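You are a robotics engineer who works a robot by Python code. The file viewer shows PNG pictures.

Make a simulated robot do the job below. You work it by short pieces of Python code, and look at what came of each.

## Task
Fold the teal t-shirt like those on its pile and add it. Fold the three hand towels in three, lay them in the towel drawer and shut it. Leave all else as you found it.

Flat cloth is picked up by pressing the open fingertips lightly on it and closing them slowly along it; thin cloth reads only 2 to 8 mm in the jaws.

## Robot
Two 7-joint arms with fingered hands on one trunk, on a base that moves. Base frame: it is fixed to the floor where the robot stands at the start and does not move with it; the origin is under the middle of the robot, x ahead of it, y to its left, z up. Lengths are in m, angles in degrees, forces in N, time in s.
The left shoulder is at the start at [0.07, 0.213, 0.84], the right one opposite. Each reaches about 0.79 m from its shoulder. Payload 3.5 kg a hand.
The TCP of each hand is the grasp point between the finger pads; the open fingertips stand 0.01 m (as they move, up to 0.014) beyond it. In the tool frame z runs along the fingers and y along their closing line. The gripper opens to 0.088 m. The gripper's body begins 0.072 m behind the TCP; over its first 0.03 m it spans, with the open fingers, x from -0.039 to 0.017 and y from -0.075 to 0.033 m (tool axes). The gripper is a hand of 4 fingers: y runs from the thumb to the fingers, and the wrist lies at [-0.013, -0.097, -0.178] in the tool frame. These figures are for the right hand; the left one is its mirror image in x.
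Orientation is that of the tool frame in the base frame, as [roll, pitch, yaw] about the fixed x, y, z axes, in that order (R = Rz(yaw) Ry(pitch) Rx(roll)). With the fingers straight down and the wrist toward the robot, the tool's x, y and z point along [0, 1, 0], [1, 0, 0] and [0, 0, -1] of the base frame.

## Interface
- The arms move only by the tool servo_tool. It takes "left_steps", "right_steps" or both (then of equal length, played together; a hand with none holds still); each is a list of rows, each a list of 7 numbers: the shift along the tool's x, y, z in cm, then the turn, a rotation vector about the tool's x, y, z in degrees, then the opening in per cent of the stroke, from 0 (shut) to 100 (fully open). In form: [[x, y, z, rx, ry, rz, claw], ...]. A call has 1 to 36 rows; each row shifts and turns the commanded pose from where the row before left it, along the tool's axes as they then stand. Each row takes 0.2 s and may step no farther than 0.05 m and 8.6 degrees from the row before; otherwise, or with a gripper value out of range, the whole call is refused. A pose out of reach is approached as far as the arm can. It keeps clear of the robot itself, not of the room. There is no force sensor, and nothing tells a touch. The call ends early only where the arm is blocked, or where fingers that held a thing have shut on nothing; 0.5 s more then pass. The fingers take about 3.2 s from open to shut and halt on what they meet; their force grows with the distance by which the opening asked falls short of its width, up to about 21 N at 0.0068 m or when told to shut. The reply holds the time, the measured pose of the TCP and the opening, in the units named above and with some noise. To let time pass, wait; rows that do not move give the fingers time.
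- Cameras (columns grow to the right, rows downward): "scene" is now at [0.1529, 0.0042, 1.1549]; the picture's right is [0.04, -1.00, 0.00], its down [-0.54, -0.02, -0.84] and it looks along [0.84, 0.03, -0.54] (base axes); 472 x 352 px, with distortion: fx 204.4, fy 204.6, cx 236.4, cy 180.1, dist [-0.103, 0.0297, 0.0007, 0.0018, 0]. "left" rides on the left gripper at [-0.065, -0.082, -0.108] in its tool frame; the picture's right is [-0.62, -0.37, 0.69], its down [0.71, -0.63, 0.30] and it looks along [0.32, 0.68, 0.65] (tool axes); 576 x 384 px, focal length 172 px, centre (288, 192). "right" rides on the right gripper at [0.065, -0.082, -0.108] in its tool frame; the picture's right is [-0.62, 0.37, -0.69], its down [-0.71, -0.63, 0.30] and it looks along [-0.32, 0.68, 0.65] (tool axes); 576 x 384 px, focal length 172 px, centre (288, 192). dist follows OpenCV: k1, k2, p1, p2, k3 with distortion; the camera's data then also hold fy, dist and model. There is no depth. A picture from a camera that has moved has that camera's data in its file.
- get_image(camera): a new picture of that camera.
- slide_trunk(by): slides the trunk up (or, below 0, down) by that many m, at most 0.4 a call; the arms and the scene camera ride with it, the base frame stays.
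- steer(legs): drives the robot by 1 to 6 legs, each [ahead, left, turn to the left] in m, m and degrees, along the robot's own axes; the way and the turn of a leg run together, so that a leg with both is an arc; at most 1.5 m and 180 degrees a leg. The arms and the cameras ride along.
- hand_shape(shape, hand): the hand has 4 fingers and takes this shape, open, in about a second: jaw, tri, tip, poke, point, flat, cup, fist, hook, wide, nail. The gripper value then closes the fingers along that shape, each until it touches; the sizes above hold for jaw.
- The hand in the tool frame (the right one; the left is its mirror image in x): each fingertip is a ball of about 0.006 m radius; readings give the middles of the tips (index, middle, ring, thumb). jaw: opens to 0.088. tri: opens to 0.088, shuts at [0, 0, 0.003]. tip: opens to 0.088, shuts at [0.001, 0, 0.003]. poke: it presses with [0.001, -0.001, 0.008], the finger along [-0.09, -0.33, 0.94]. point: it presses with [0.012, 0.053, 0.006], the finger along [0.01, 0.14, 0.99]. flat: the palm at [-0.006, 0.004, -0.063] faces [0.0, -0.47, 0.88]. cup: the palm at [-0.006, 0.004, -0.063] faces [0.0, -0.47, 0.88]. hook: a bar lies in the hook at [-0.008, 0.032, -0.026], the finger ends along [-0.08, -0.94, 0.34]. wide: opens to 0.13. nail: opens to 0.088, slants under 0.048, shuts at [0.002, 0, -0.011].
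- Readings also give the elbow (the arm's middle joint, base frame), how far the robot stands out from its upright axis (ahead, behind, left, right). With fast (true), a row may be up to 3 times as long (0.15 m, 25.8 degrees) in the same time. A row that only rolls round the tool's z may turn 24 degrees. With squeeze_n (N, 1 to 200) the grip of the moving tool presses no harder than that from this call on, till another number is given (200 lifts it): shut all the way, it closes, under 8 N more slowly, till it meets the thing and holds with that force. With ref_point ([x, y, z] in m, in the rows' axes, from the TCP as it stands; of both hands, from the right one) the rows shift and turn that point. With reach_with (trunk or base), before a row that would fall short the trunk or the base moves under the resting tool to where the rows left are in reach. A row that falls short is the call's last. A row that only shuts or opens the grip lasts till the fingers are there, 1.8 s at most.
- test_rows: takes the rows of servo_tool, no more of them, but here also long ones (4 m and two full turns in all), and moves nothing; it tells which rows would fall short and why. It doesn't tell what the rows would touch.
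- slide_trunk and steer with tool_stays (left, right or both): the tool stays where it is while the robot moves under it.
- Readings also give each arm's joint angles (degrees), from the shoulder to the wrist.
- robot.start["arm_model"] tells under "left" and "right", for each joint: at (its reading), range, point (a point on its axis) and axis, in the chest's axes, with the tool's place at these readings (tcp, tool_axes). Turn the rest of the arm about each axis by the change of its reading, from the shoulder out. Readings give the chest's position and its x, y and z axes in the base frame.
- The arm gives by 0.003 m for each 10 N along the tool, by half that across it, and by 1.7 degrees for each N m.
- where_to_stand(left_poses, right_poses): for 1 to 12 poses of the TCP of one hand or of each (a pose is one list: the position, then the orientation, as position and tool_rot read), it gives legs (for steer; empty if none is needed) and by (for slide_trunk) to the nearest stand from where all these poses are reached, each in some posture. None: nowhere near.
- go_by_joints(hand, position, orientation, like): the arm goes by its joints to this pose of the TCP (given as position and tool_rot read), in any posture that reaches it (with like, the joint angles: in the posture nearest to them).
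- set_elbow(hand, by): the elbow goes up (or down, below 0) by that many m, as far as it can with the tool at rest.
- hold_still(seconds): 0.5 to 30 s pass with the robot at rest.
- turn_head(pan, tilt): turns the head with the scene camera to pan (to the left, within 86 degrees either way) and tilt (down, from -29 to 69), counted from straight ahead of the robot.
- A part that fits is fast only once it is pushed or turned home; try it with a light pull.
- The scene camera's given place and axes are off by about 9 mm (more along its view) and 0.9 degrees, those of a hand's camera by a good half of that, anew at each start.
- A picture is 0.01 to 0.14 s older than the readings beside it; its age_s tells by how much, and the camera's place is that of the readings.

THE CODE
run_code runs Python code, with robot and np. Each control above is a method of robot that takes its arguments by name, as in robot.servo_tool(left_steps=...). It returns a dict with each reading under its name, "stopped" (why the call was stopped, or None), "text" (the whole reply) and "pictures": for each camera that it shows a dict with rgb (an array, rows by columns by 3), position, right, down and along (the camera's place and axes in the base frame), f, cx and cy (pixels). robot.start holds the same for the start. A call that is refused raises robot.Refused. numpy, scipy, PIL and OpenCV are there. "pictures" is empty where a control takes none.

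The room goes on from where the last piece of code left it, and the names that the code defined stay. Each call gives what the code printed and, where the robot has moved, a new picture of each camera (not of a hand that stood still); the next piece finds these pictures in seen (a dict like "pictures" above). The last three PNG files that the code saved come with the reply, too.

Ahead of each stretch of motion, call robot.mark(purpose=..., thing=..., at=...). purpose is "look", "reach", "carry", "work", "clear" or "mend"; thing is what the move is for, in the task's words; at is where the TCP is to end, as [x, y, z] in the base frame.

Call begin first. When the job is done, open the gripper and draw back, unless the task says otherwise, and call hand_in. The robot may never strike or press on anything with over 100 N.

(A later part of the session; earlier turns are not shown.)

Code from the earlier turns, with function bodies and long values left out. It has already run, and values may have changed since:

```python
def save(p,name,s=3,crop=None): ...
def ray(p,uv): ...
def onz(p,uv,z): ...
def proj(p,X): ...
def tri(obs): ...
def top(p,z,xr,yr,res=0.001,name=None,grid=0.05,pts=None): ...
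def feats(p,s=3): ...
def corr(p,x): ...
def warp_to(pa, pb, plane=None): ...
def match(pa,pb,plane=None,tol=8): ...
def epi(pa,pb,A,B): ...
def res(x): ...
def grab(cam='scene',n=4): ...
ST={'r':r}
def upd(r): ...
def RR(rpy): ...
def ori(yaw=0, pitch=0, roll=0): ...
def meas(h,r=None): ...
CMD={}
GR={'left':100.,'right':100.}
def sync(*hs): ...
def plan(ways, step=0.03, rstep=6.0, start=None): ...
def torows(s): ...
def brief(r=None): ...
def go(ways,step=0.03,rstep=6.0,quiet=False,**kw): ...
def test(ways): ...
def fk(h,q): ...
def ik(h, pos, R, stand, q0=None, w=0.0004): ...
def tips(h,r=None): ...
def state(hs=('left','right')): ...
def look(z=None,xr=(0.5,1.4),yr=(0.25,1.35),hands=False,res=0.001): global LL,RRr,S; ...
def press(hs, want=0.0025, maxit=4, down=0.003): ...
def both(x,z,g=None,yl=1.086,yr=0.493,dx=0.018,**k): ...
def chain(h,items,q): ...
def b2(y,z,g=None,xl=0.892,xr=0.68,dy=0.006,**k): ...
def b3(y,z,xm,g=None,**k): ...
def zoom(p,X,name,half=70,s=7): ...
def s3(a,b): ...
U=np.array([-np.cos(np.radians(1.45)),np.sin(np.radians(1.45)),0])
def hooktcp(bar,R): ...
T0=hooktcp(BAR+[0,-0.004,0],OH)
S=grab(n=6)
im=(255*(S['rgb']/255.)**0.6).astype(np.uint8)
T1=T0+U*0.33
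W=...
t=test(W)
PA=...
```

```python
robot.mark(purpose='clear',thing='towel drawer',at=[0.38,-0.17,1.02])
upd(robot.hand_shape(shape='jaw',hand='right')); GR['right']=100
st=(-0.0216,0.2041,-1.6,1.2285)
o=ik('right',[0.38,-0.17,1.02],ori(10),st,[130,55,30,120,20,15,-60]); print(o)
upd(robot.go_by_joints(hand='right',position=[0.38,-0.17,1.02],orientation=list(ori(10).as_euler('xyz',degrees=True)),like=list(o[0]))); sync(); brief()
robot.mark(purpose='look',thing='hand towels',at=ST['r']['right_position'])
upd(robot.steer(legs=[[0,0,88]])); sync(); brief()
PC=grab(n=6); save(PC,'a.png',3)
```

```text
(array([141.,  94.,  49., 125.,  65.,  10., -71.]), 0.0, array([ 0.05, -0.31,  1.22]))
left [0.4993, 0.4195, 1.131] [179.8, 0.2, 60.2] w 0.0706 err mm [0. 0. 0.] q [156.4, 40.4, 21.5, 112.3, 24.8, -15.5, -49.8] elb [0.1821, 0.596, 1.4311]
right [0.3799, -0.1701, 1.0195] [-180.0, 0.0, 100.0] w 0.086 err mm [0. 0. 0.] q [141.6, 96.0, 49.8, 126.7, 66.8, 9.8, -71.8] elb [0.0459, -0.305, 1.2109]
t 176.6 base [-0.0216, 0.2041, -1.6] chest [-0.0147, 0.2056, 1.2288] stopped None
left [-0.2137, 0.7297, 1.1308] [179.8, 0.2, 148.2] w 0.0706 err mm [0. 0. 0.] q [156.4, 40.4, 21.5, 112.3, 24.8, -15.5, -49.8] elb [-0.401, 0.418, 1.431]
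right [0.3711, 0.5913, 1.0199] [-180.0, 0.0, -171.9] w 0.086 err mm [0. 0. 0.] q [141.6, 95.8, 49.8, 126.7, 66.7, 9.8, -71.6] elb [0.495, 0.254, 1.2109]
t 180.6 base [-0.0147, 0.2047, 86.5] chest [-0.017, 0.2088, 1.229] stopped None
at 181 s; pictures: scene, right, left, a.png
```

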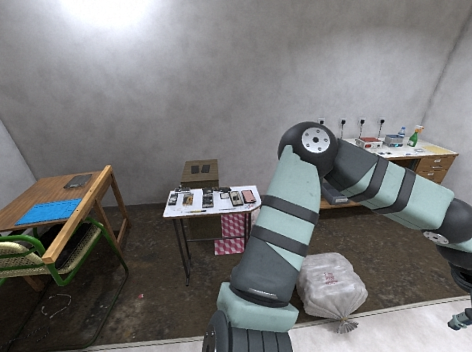

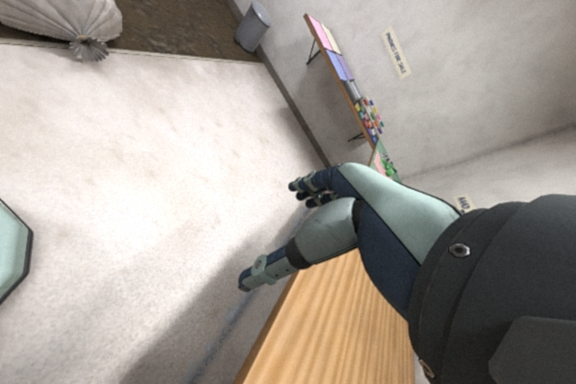

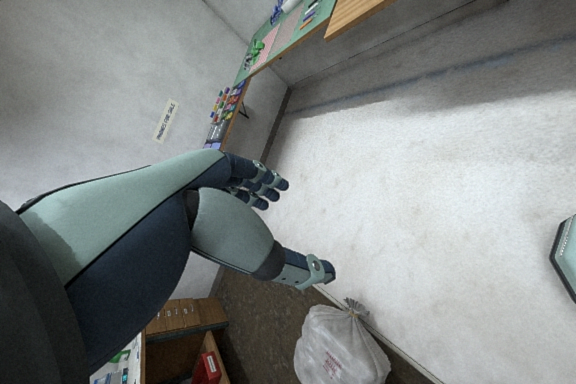

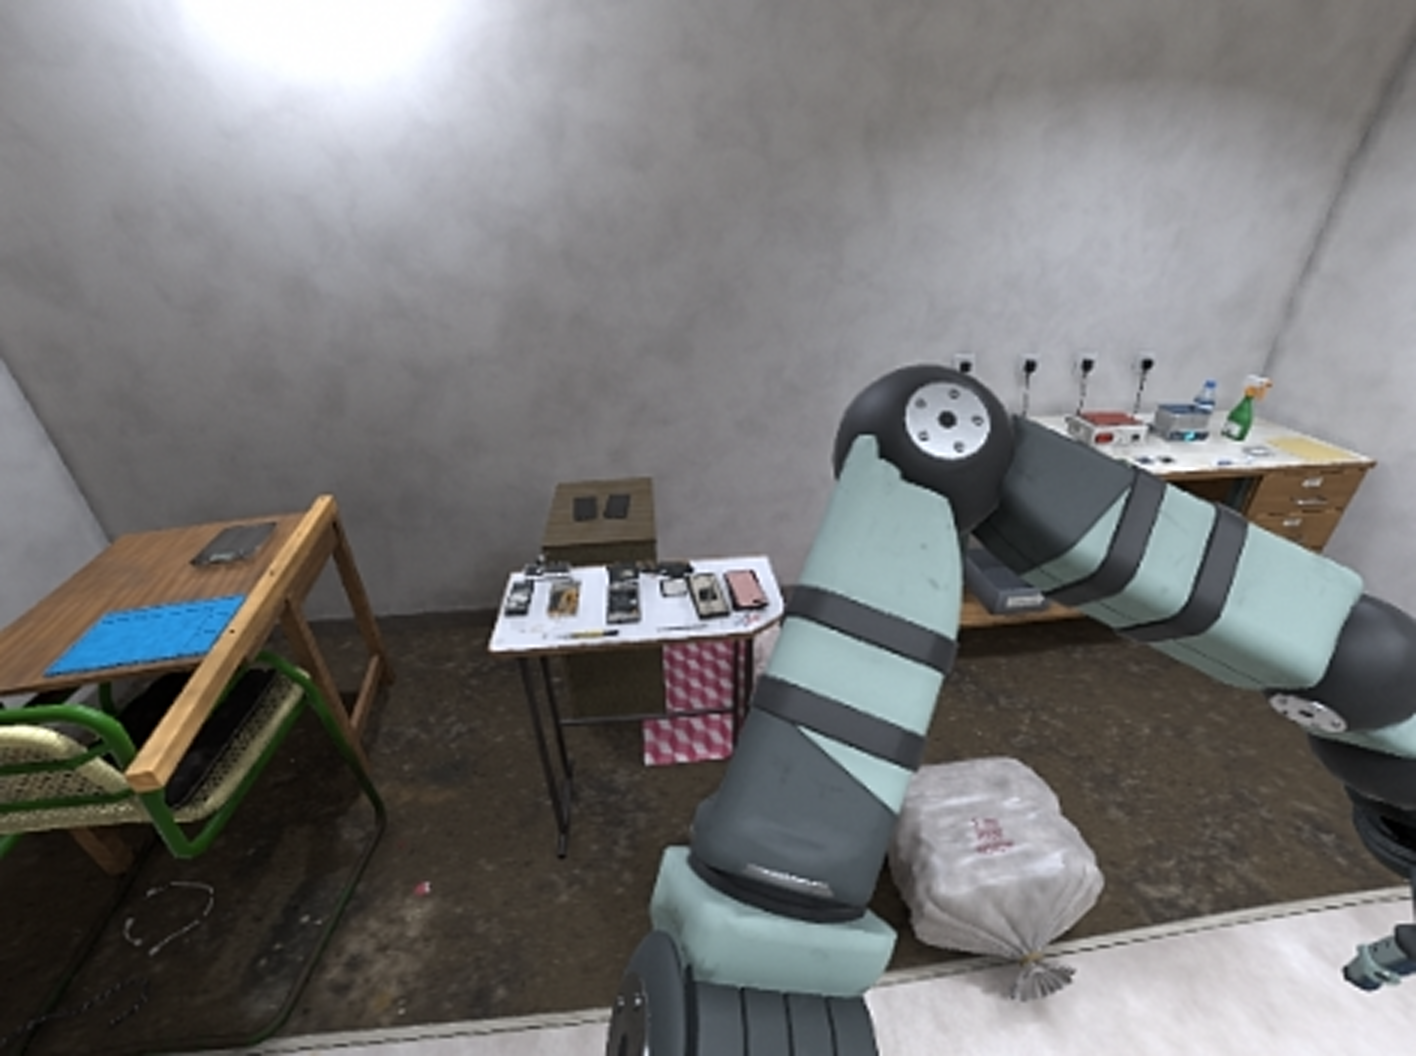

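```python
upd(robot.turn_head(pan=-20,tilt=28)); PD=grab(n=8); save(PD,'a.png',3)
zoom(PD,[0.95,2.0,0.8],'b.png',60,9)
zoom(PA,[0.3,-2.0,0.8],'c.png',60,9)
```

```text
b.png origin 195 97 scale 9
c.png origin 160 82 scale 9
at 183 s; pictures: scene, a.png, b.png, c.png
```

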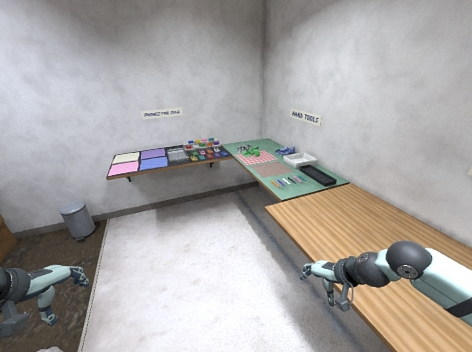

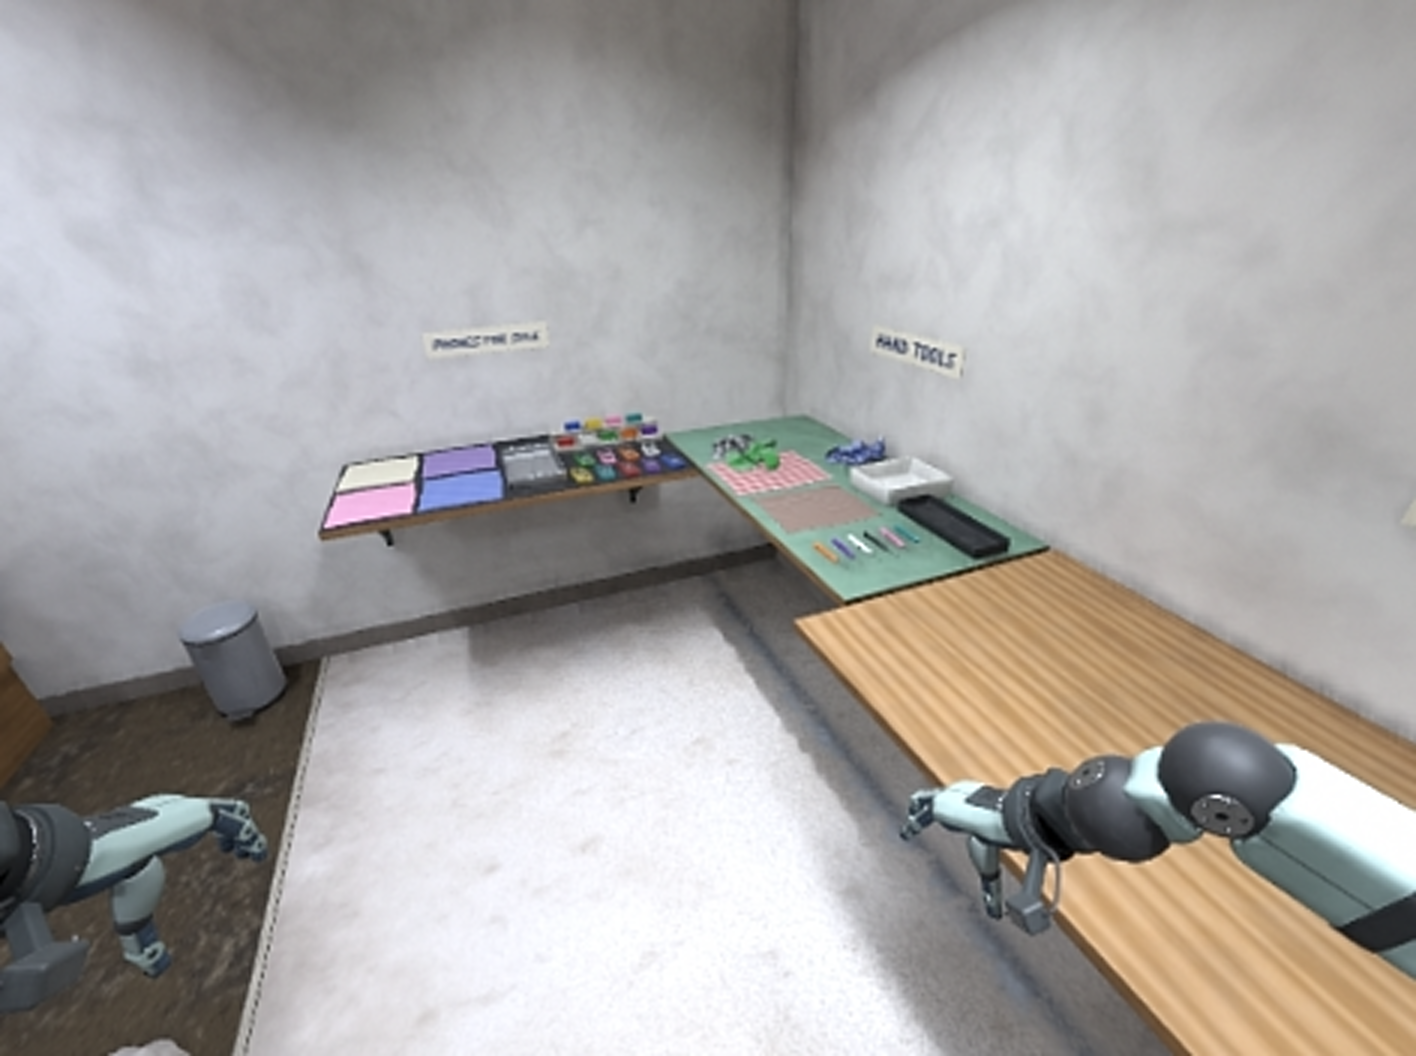

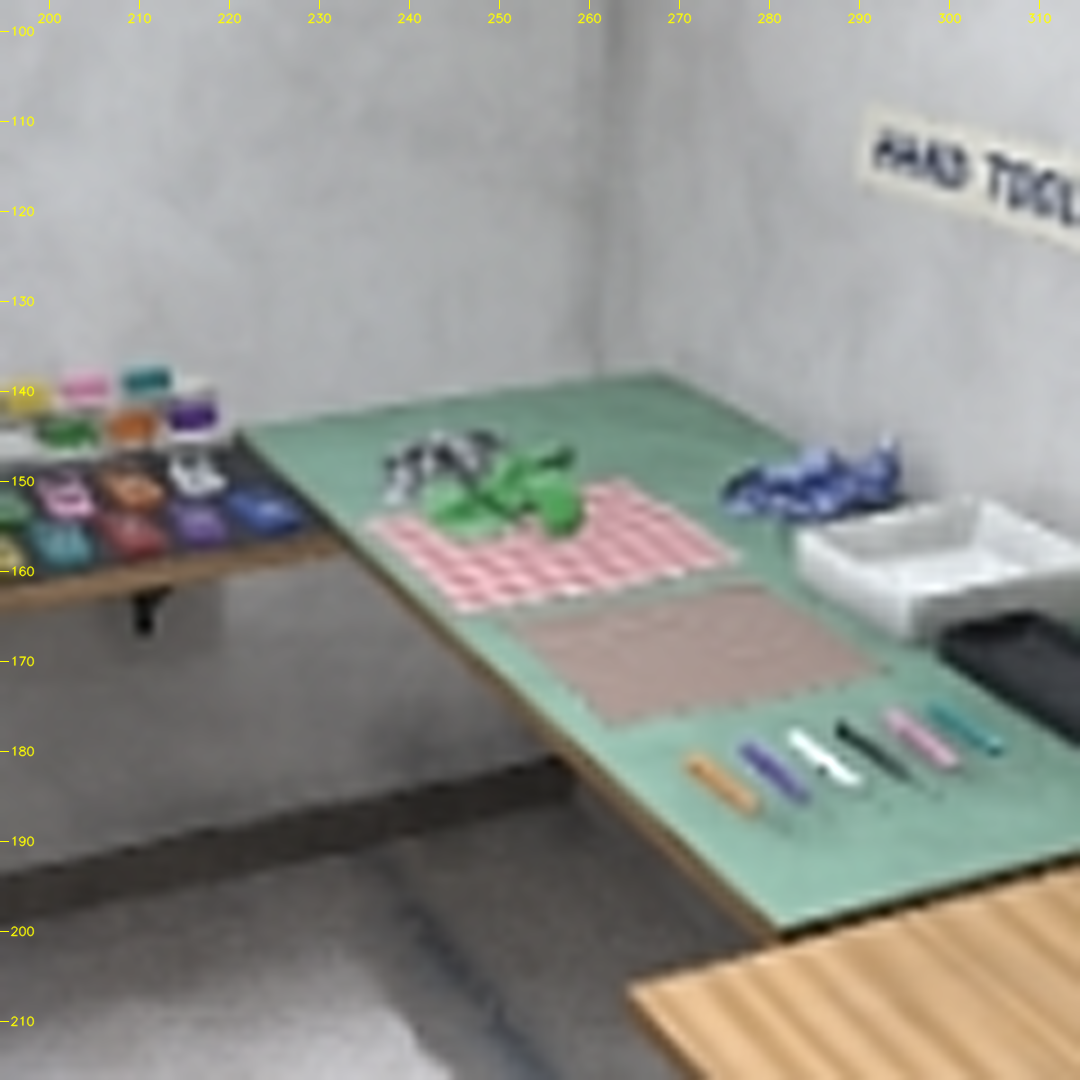

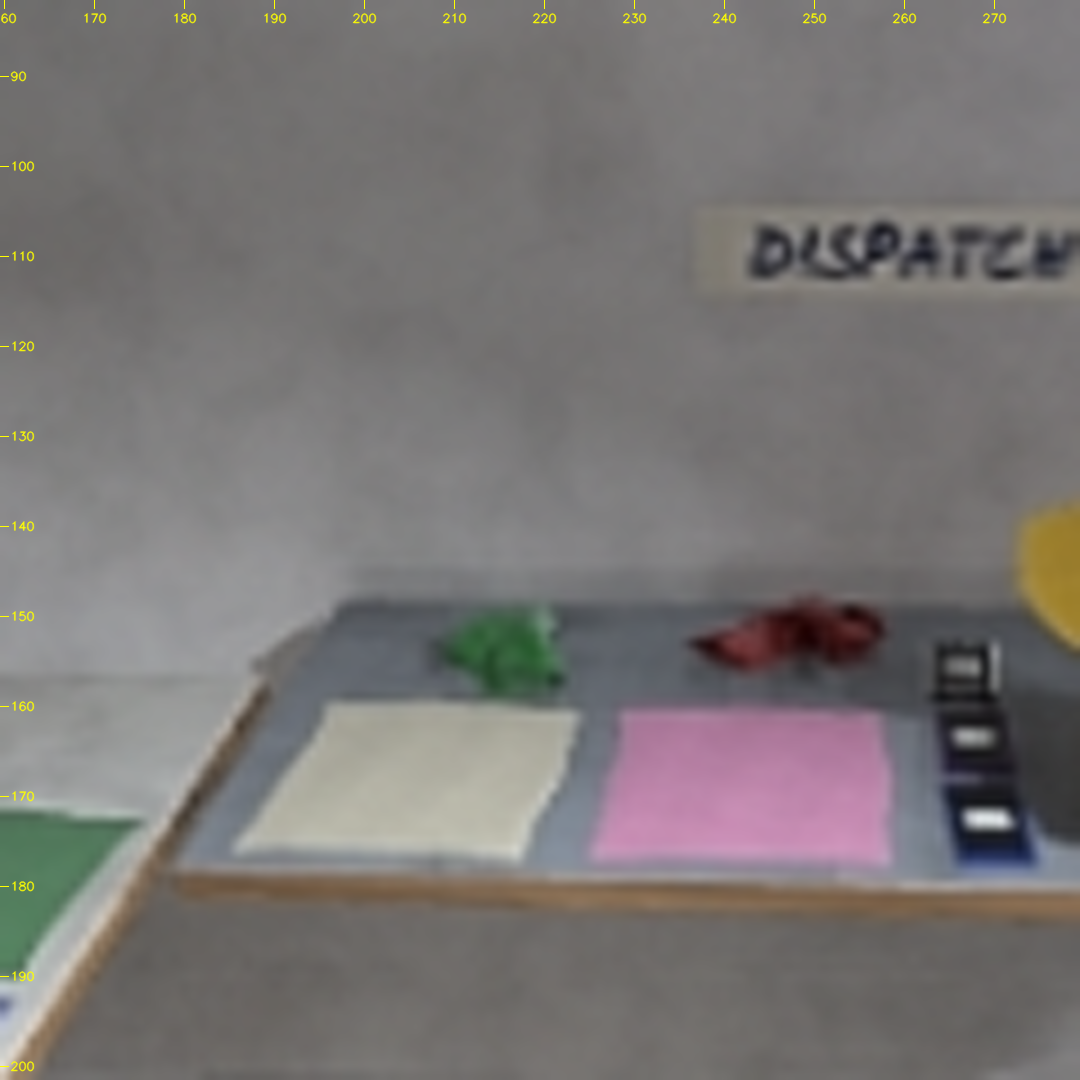

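```python
robot.mark(purpose='reach',thing='orange hand towel',at=[0.608,-0.177,0.815])
upd(robot.steer(legs=[[-0.08,0.0,0],[0,0,-88]])); sync(); brief()
upd(robot.turn_head(pan=-15,tilt=48)); sync()
W=[dict(right=([0.55,-0.19,0.93],ori(50),65),left=([0.46,0.36,1.0],ori(-30),80)),dict(right=([0.60,-0.18,0.865],ori(60),65),step=0.025)]
t=test(W+[dict(right=([0.608,-0.177,0.81],))])
if 'every row' in t['text']: go(W)
S=grab(n=4); RRr=grab('right',3)
top(S,0.803,(0.5,0.95),(-0.4,0.0),res=0.0005,name='t.png'); top(RRr,0.803,(0.5,0.95),(-0.4,0.0),res=0.0005,name='t2.png'); save(RRr,'r.png',2.5)
```

```text
left [0.5024, 0.3189, 1.1312] [179.9, 0.1, 57.9] w 0.0706 err mm [0. 0. 0.] q [156.4, 40.3, 21.5, 112.3, 24.8, -15.5, -49.8] elb [0.1921, 0.509, 1.4311]
right [0.3599, -0.265, 1.0197] [179.9, -0.1, 97.7] w 0.086 err mm [0. 0. 0.] q [141.6, 95.9, 49.8, 126.7, 66.7, 9.8, -71.6] elb [0.021, -0.3859, 1.211]
t 187.6 base [-0.0207, 0.123, -3.9] chest [-0.0196, 0.1254, 1.2288] stopped None
right hand would fall short: row 7 (row 7: the arm is stretched; short by 0.044 m and 0.0 degrees; the last pose is in reach with the trunk moved by -0.1 m; with reach_with the robot looks for a place from which the rows are in reach)
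left fingertips at the last pose, as now bent (base frame): [[0.493, 0.336, 0.996], [0.5, 0.348, 0.997], [0.507, 0.36, 1.0], [0.424, 0.382, 0.998]]
right fingertips at the last pose, as now bent (base frame): [[0.628, -0.133, 0.808], [0.641, -0.139, 0.808], [0.654, -0.145, 0.811], [0.583, -0.221, 0.809]]
at 189 s; pictures: scene, right, left, t.png, t2.png, r.png
```

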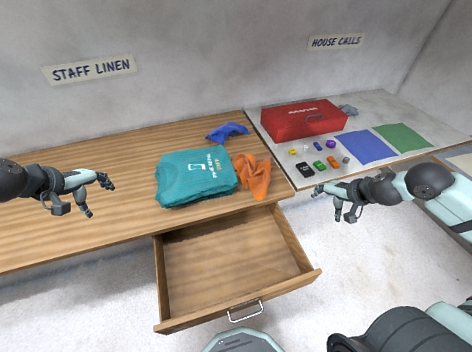

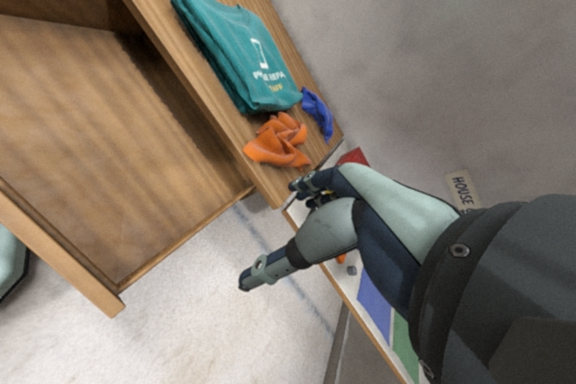

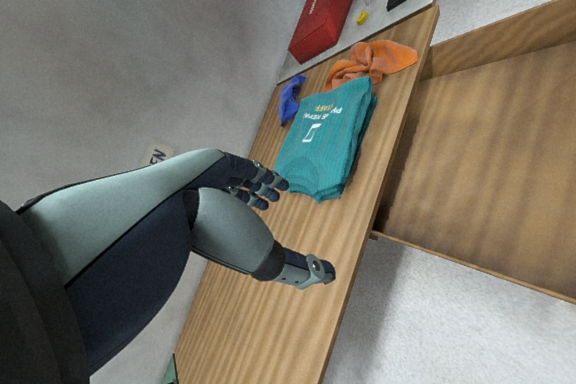

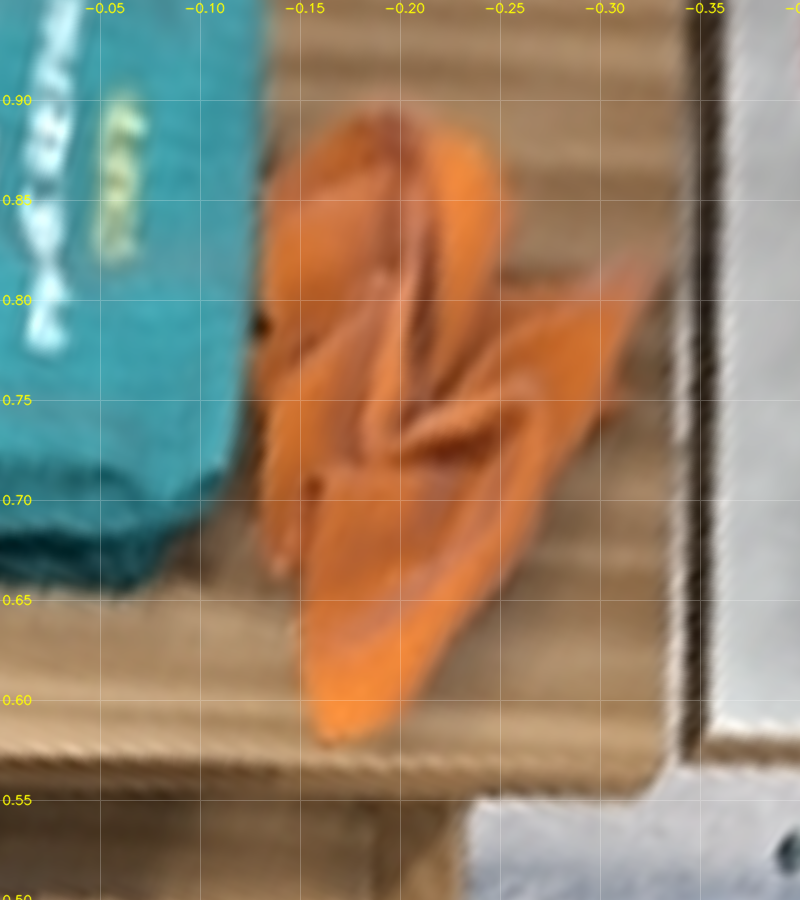

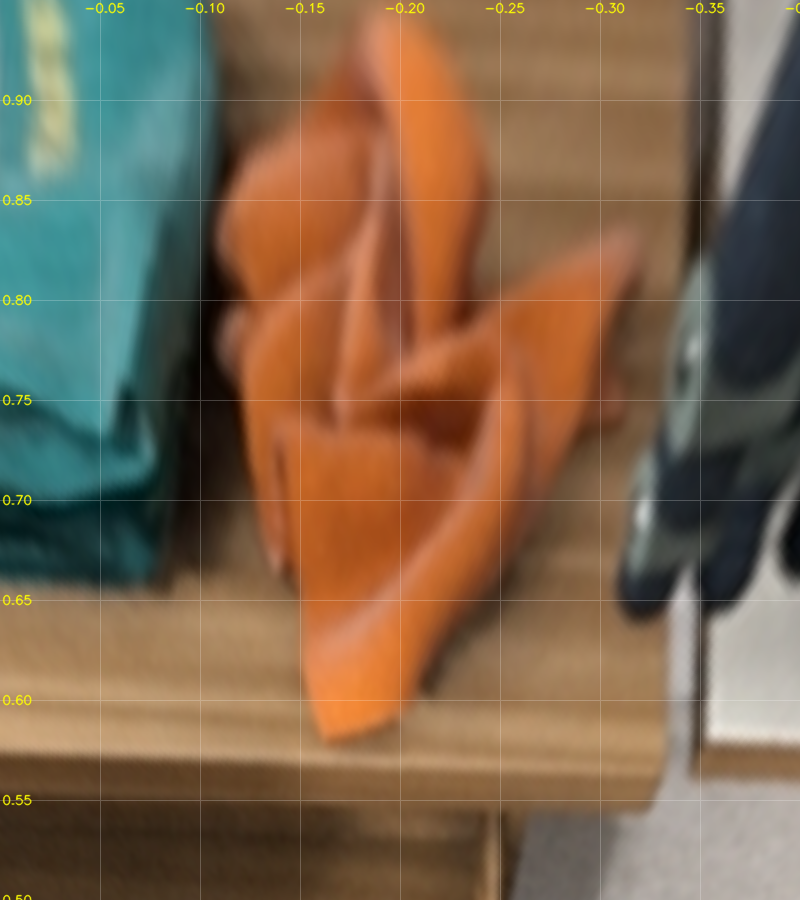

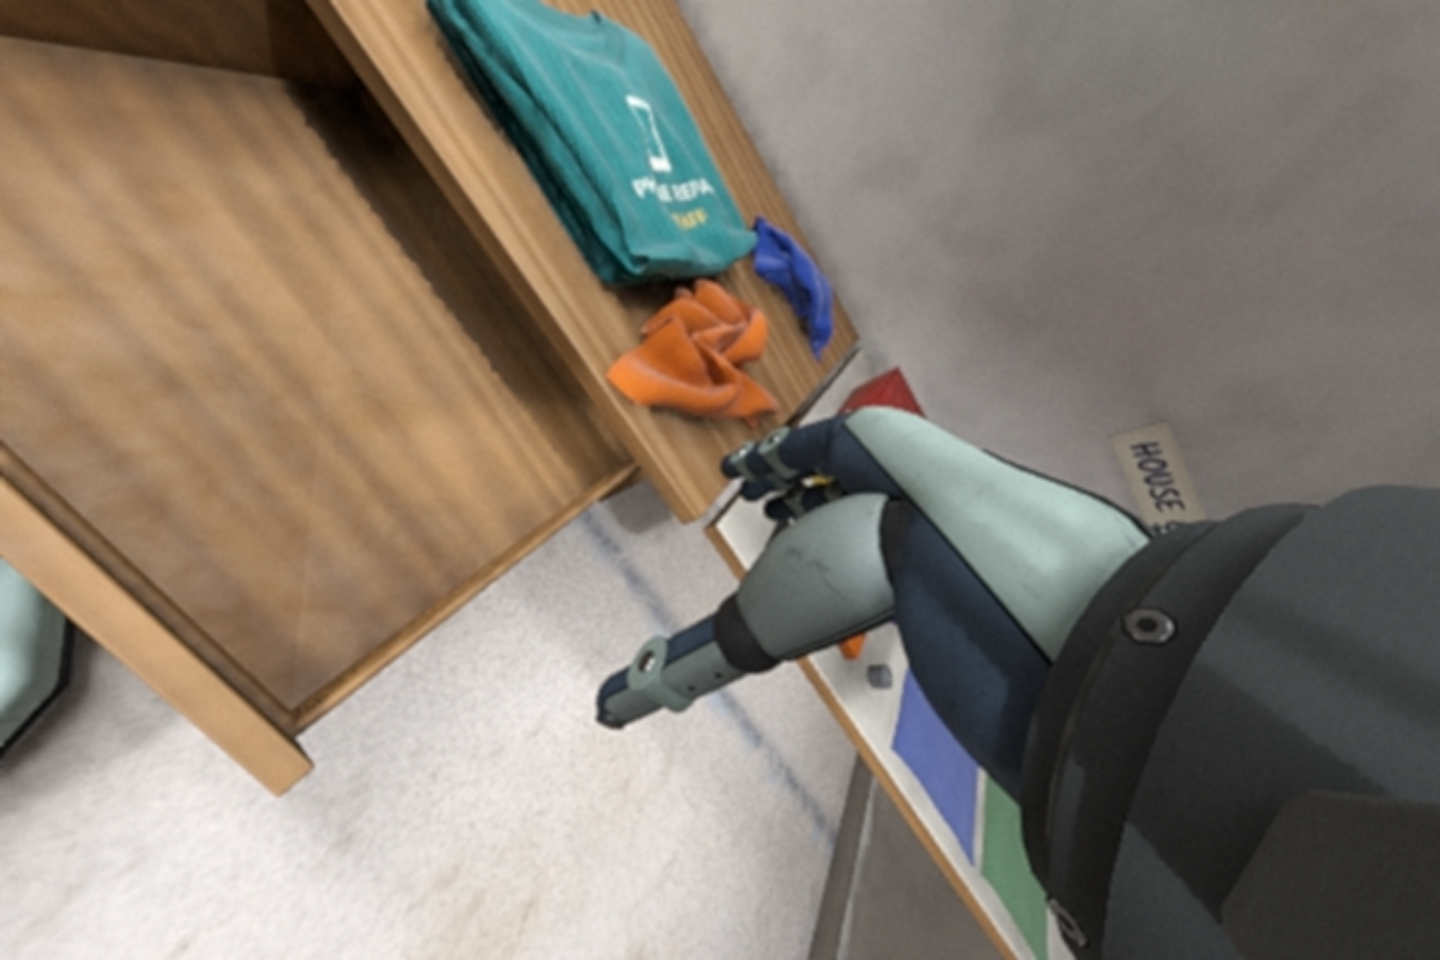

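```python
upd(robot.steer(legs=[[0.045,-0.03,2.4]])); sync(); brief()
W=[dict(right=([0.55,-0.20,0.92],ori(48),65),left=([0.48,0.36,1.02],ori(-30),80)),dict(right=([0.603,-0.179,0.86],ori(58),62),step=0.025),dict(right=([0.607,-0.178,0.835],ori(58),62),step=0.012)]
t=test(W+[dict(right=([0.608,-0.177,0.805],))])
if 'every row' in t['text']: go(W)
RRr=grab('right',3); save(RRr,'r.png',2.5)
top(RRr,0.803,(0.5,0.75),(-0.3,-0.05),res=0.0003,name='t2.png',pts=tips('right'));
```

```text
left [0.5398, 0.3066, 1.1306] [-180.0, 0.1, 60.2] w 0.0706 err mm [0. 0. 0.] q [156.5, 40.4, 21.5, 112.4, 24.8, -15.5, -49.8] elb [0.22, 0.485, 1.4309]
right [0.4214, -0.2826, 1.0182] [-179.9, -0.1, 100.1] w 0.086 err mm [0. 0. 0.] q [141.6, 95.9, 49.9, 126.8, 66.8, 9.8, -71.6] elb [0.086, -0.4159, 1.2111]
t 190.4 base [0.0204, 0.0978, -1.8] chest [0.0269, 0.0924, 1.2288] stopped None
every row is in reach
left fingertips at the last pose, as now bent (base frame): [[0.512, 0.337, 1.016], [0.519, 0.349, 1.017], [0.526, 0.361, 1.02], [0.442, 0.383, 1.018]]
right fingertips at the last pose, as now bent (base frame): [[0.628, -0.132, 0.805], [0.641, -0.138, 0.804], [0.653, -0.145, 0.807], [0.58, -0.218, 0.806]]
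left [0.4786, 0.3619, 1.0197] [179.8, 0.2, 60.2] w 0.0706 err mm [-1.4  1.9 -0.3] q [156.8, 55.5, 5.4, 124.9, 20.0, 0.4, -65.5] elb [0.1971, 0.5439, 1.3732]
right [0.606, -0.1776, 0.837] [-179.9, 0.2, 147.9] w 0.0557 err mm [-1.   0.4  2. ] q [88.5, 35.3, 42.6, 58.4, 5.8, -33.1, -97.9] elb [0.3321, -0.2821, 1.201]
t 194.1 base [0.0201, 0.098, -1.8] chest [0.0252, 0.0949, 1.2291] stopped None
at 194 s; pictures: scene, right, left, r.png, t2.png
```

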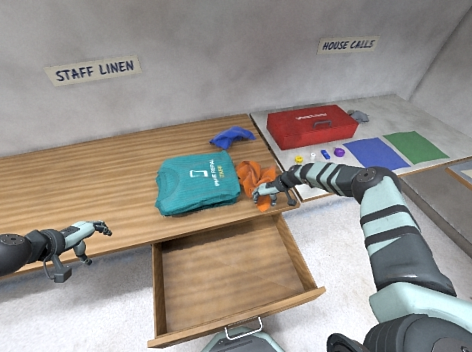

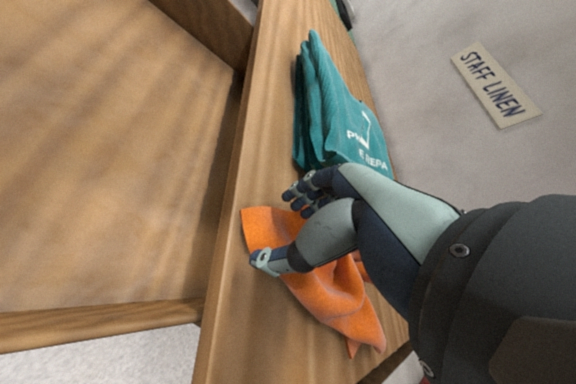

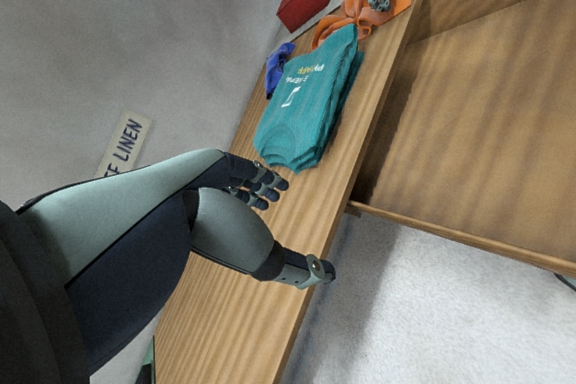

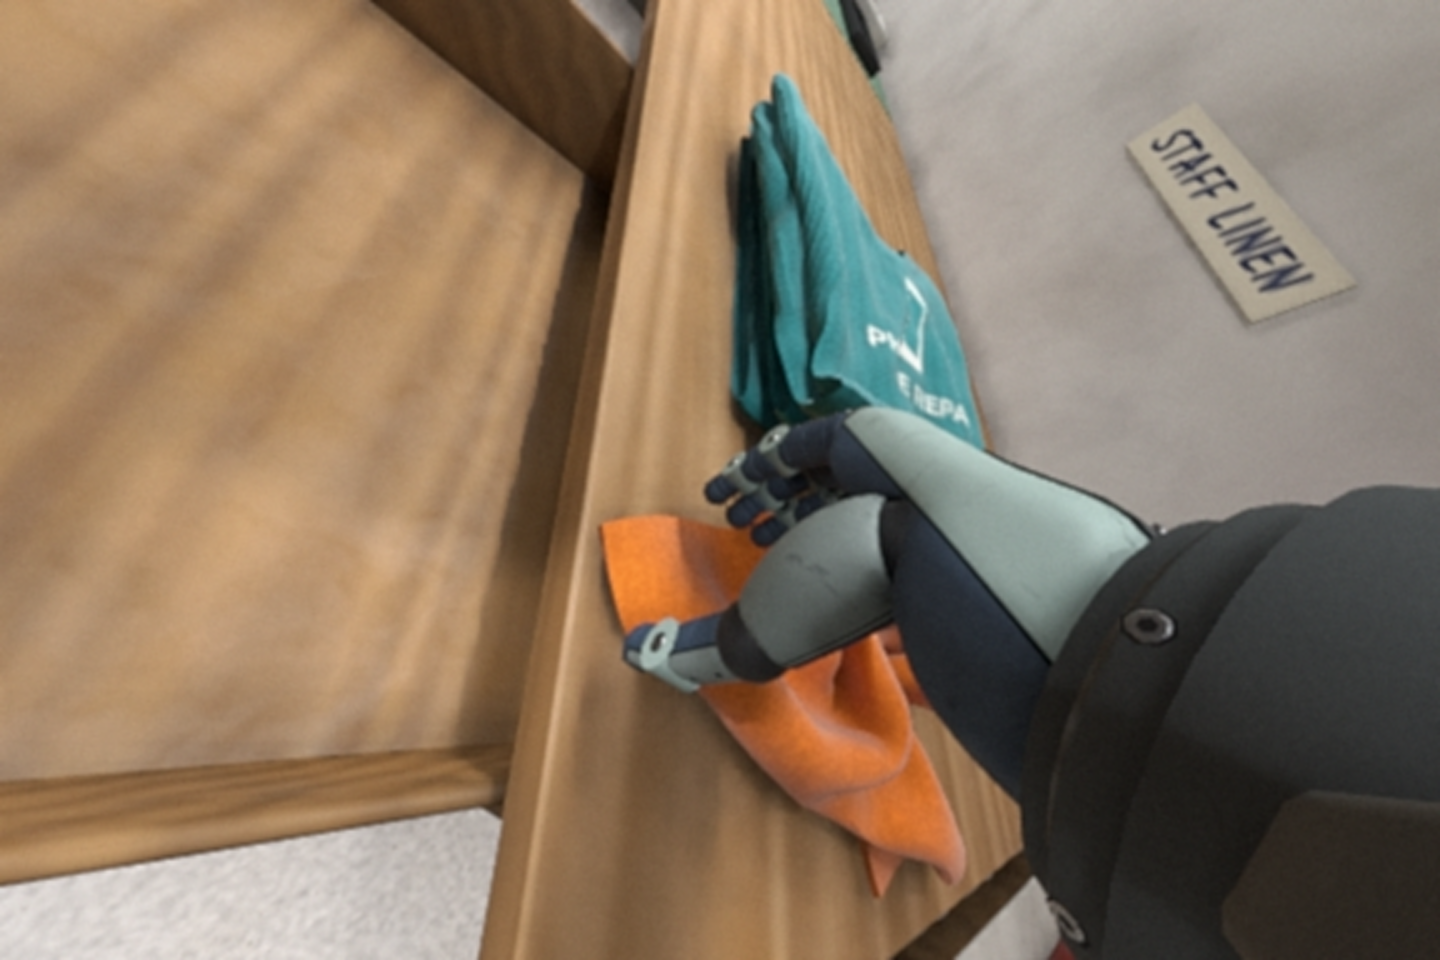

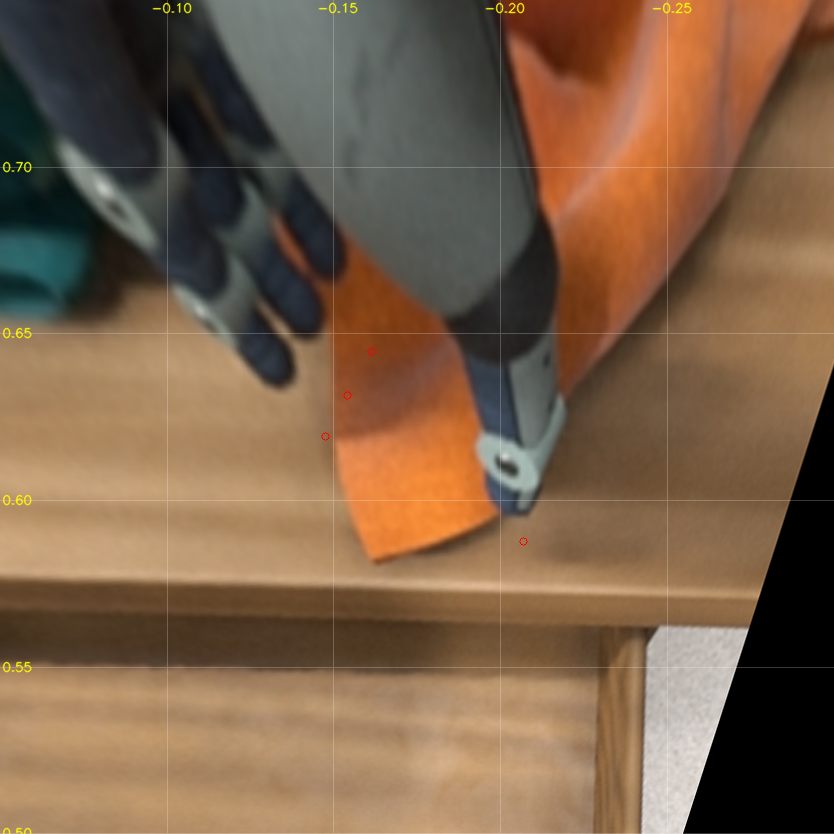

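```python
go([dict(right=([0.611,-0.176,0.812],),step=0.008)],quiet=True); state(['right'])
press(['right'])
robot.mark(purpose='carry',thing='orange hand towel',at=[0.62,-0.22,1.05])
go([dict(right=(None,None,0),n=10)],quiet=True); state(['right'])
RRr=grab('right',2); save(RRr,'r.png',2)
go([dict(right=([0.611,-0.18,0.84],),step=0.01),dict(right=([0.61,-0.22,1.0],ori(45,10)),step=0.022)])
S=grab(n=3); save(S,'s.png',3); LL=grab('left',3); save(LL,'l.png',2.5)
```

```text
right cmd z 0.8120 err [-1.7  0.9  1.7] rot [ 0.1 -0.2  0.1] tipz [0.8104 0.8105 0.8131 0.8106] w 0.0557
right cmd z 0.8120 err [-1.7  0.9  1.7] rot [ 0.1 -0.2  0.1] tipz [0.8104 0.8105 0.8131 0.8106] w 0.0557
right cmd z 0.8120 err [-1.4  0.5  1.9] rot [ 0.1 -0.2  0.1] tipz [0.8103 0.8114 0.8122 0.8147] w 0.0092
left [0.4787, 0.3615, 1.0197] [179.8, 0.2, 60.2] w 0.0706 err mm [-1.3  1.5 -0.3] q [156.8, 55.5, 5.5, 124.8, 20.0, 0.3, -65.5] elb [0.1971, 0.5439, 1.3732]
right [0.6083, -0.2196, 1.0013] [170.2, 0.1, 135.2] w 0.005 err mm [-1.7  0.4  1.3] q [112.7, 54.2, 45.1, 79.9, 16.5, -28.1, -92.4] elb [0.2601, -0.353, 1.283]
t 201.7 base [0.0201, 0.098, -1.8] chest [0.0247, 0.0943, 1.2283] stopped None
at 202 s; pictures: scene, right, r.png, s.png, l.png
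```

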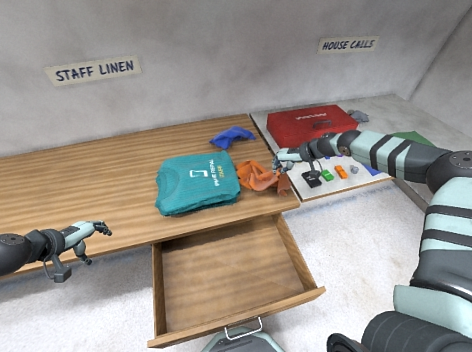

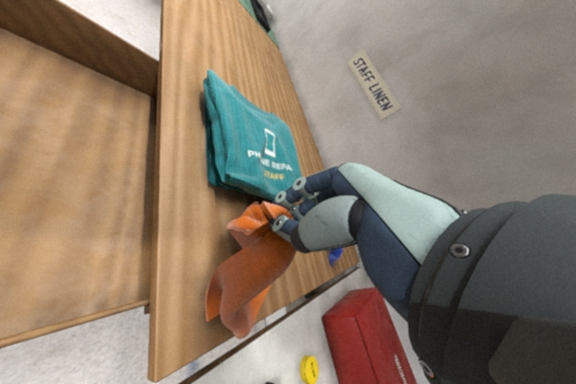

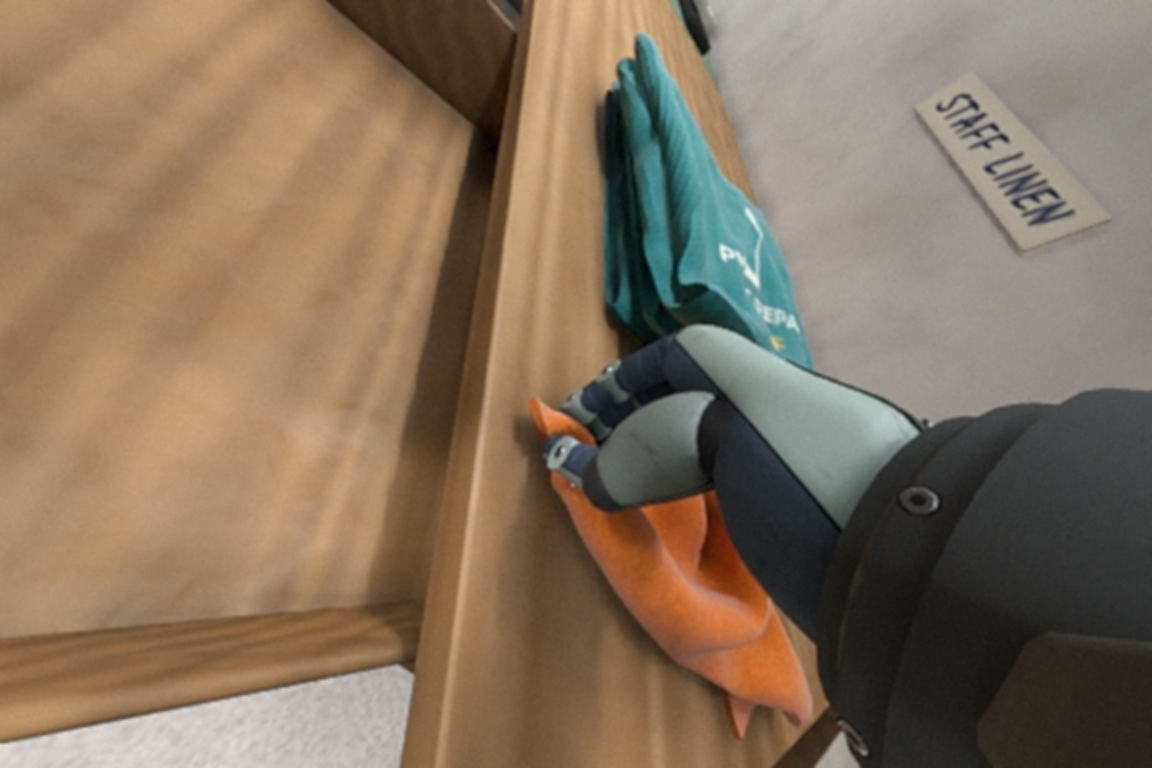

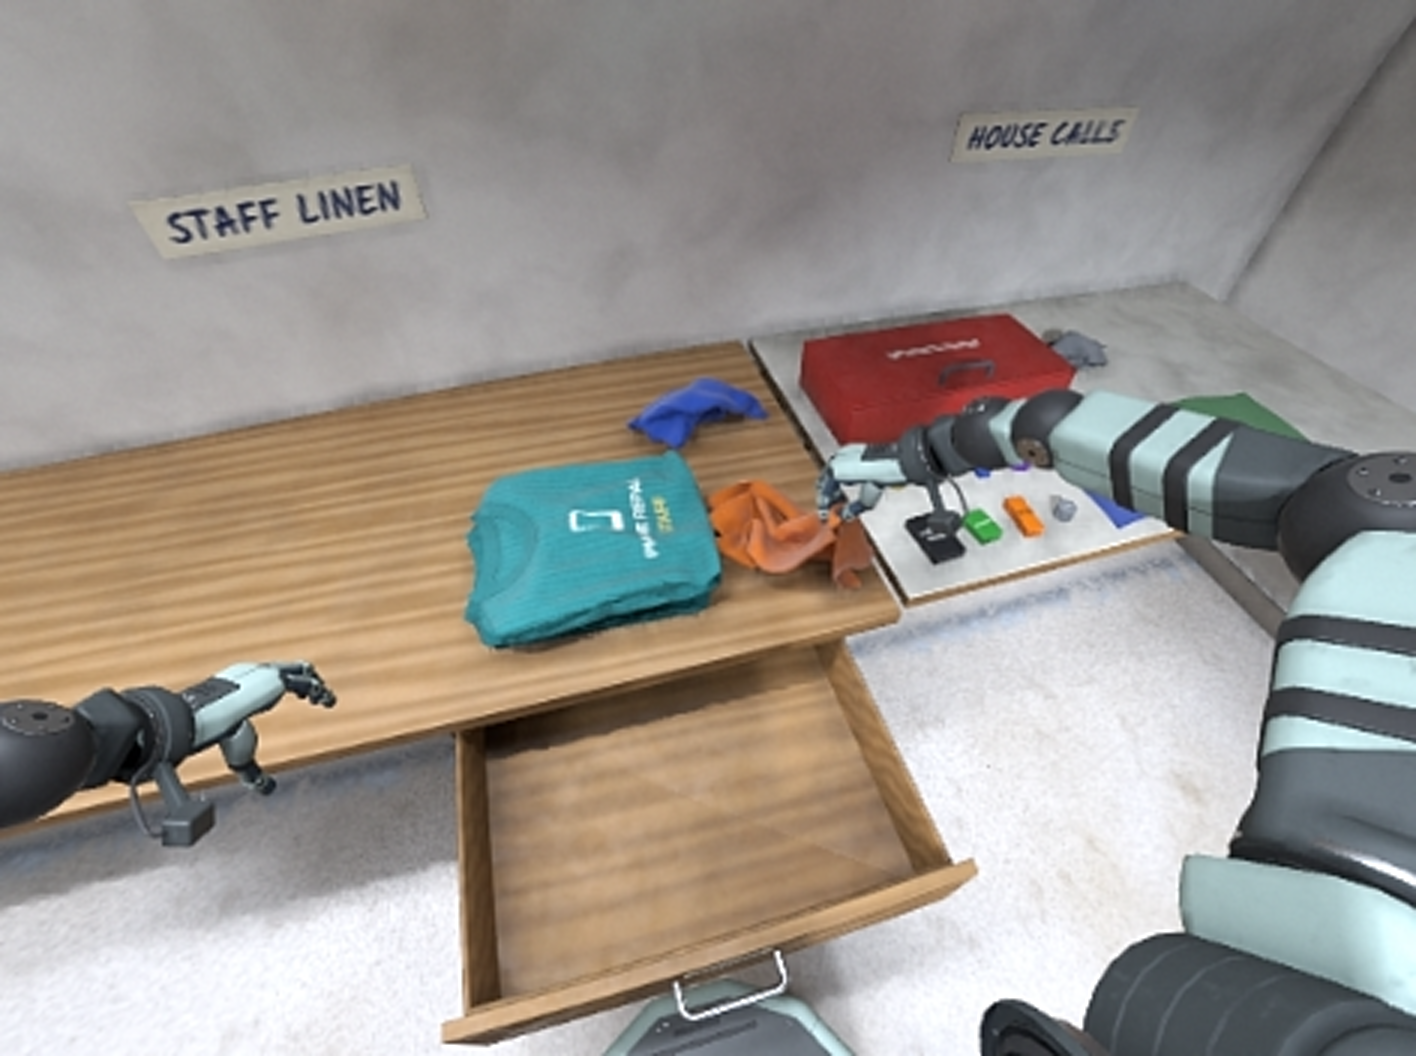

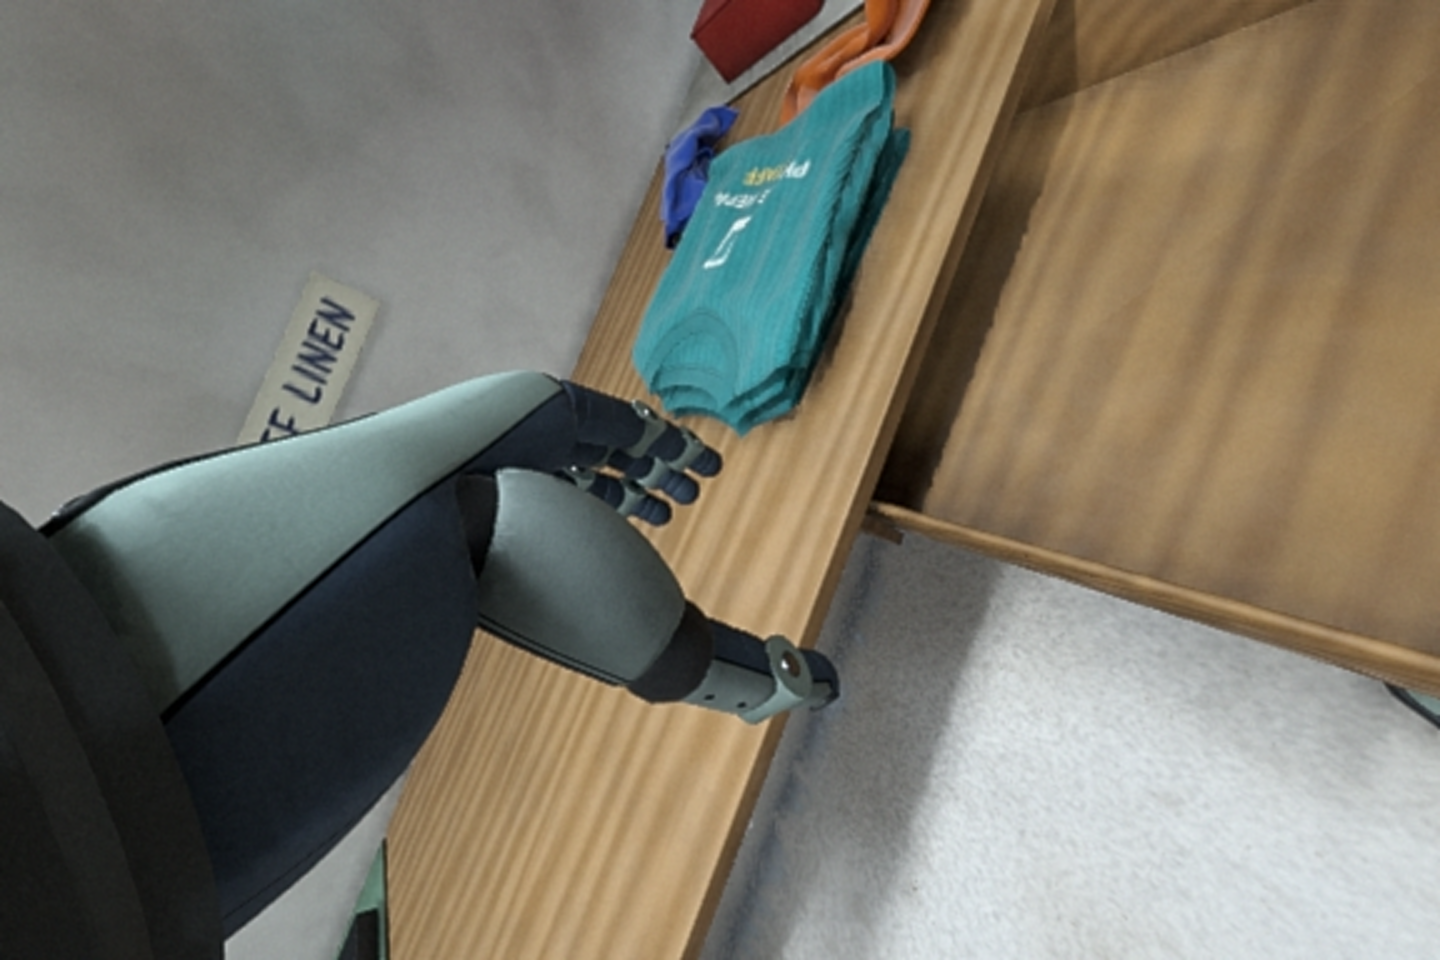

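```python
W=[dict(right=([0.64,-0.22,1.2],ori(35,30))),dict(right=([0.63,-0.19,1.37],ori(35,45)))]
t=test(W)
if 'every row' in t['text']: go(W,step=0.025)
S=grab(n=3); save(S,'s.png',3); LL=grab('left',3); RRr=grab('right',3); save(RRr,'r.png',2.5)
```

```text
every row is in reach
right fingertips at the last pose, as now bent (base frame): [[0.629, -0.175, 1.376], [0.639, -0.191, 1.375], [0.643, -0.205, 1.375], [0.625, -0.186, 1.371]]
left [0.4783, 0.3617, 1.0198] [179.8, 0.2, 60.2] w 0.0706 err mm [-1.7  1.7 -0.2] q [156.7, 55.5, 5.5, 124.8, 20.0, 0.3, -65.5] elb [0.198, 0.5442, 1.3731]
right [0.6278, -0.1887, 1.3721] [135.0, 0.1, 124.9] w 0.0048 err mm [-2.2  1.3  2.1] q [138.0, 60.4, 64.7, 83.0, 21.4, -24.2, -72.7] elb [0.199, -0.367, 1.3458]
t 205.7 base [0.0201, 0.098, -1.8] chest [0.0239, 0.0948, 1.2288] stopped None
at 207 s; pictures: scene, right, s.png, r.png
```

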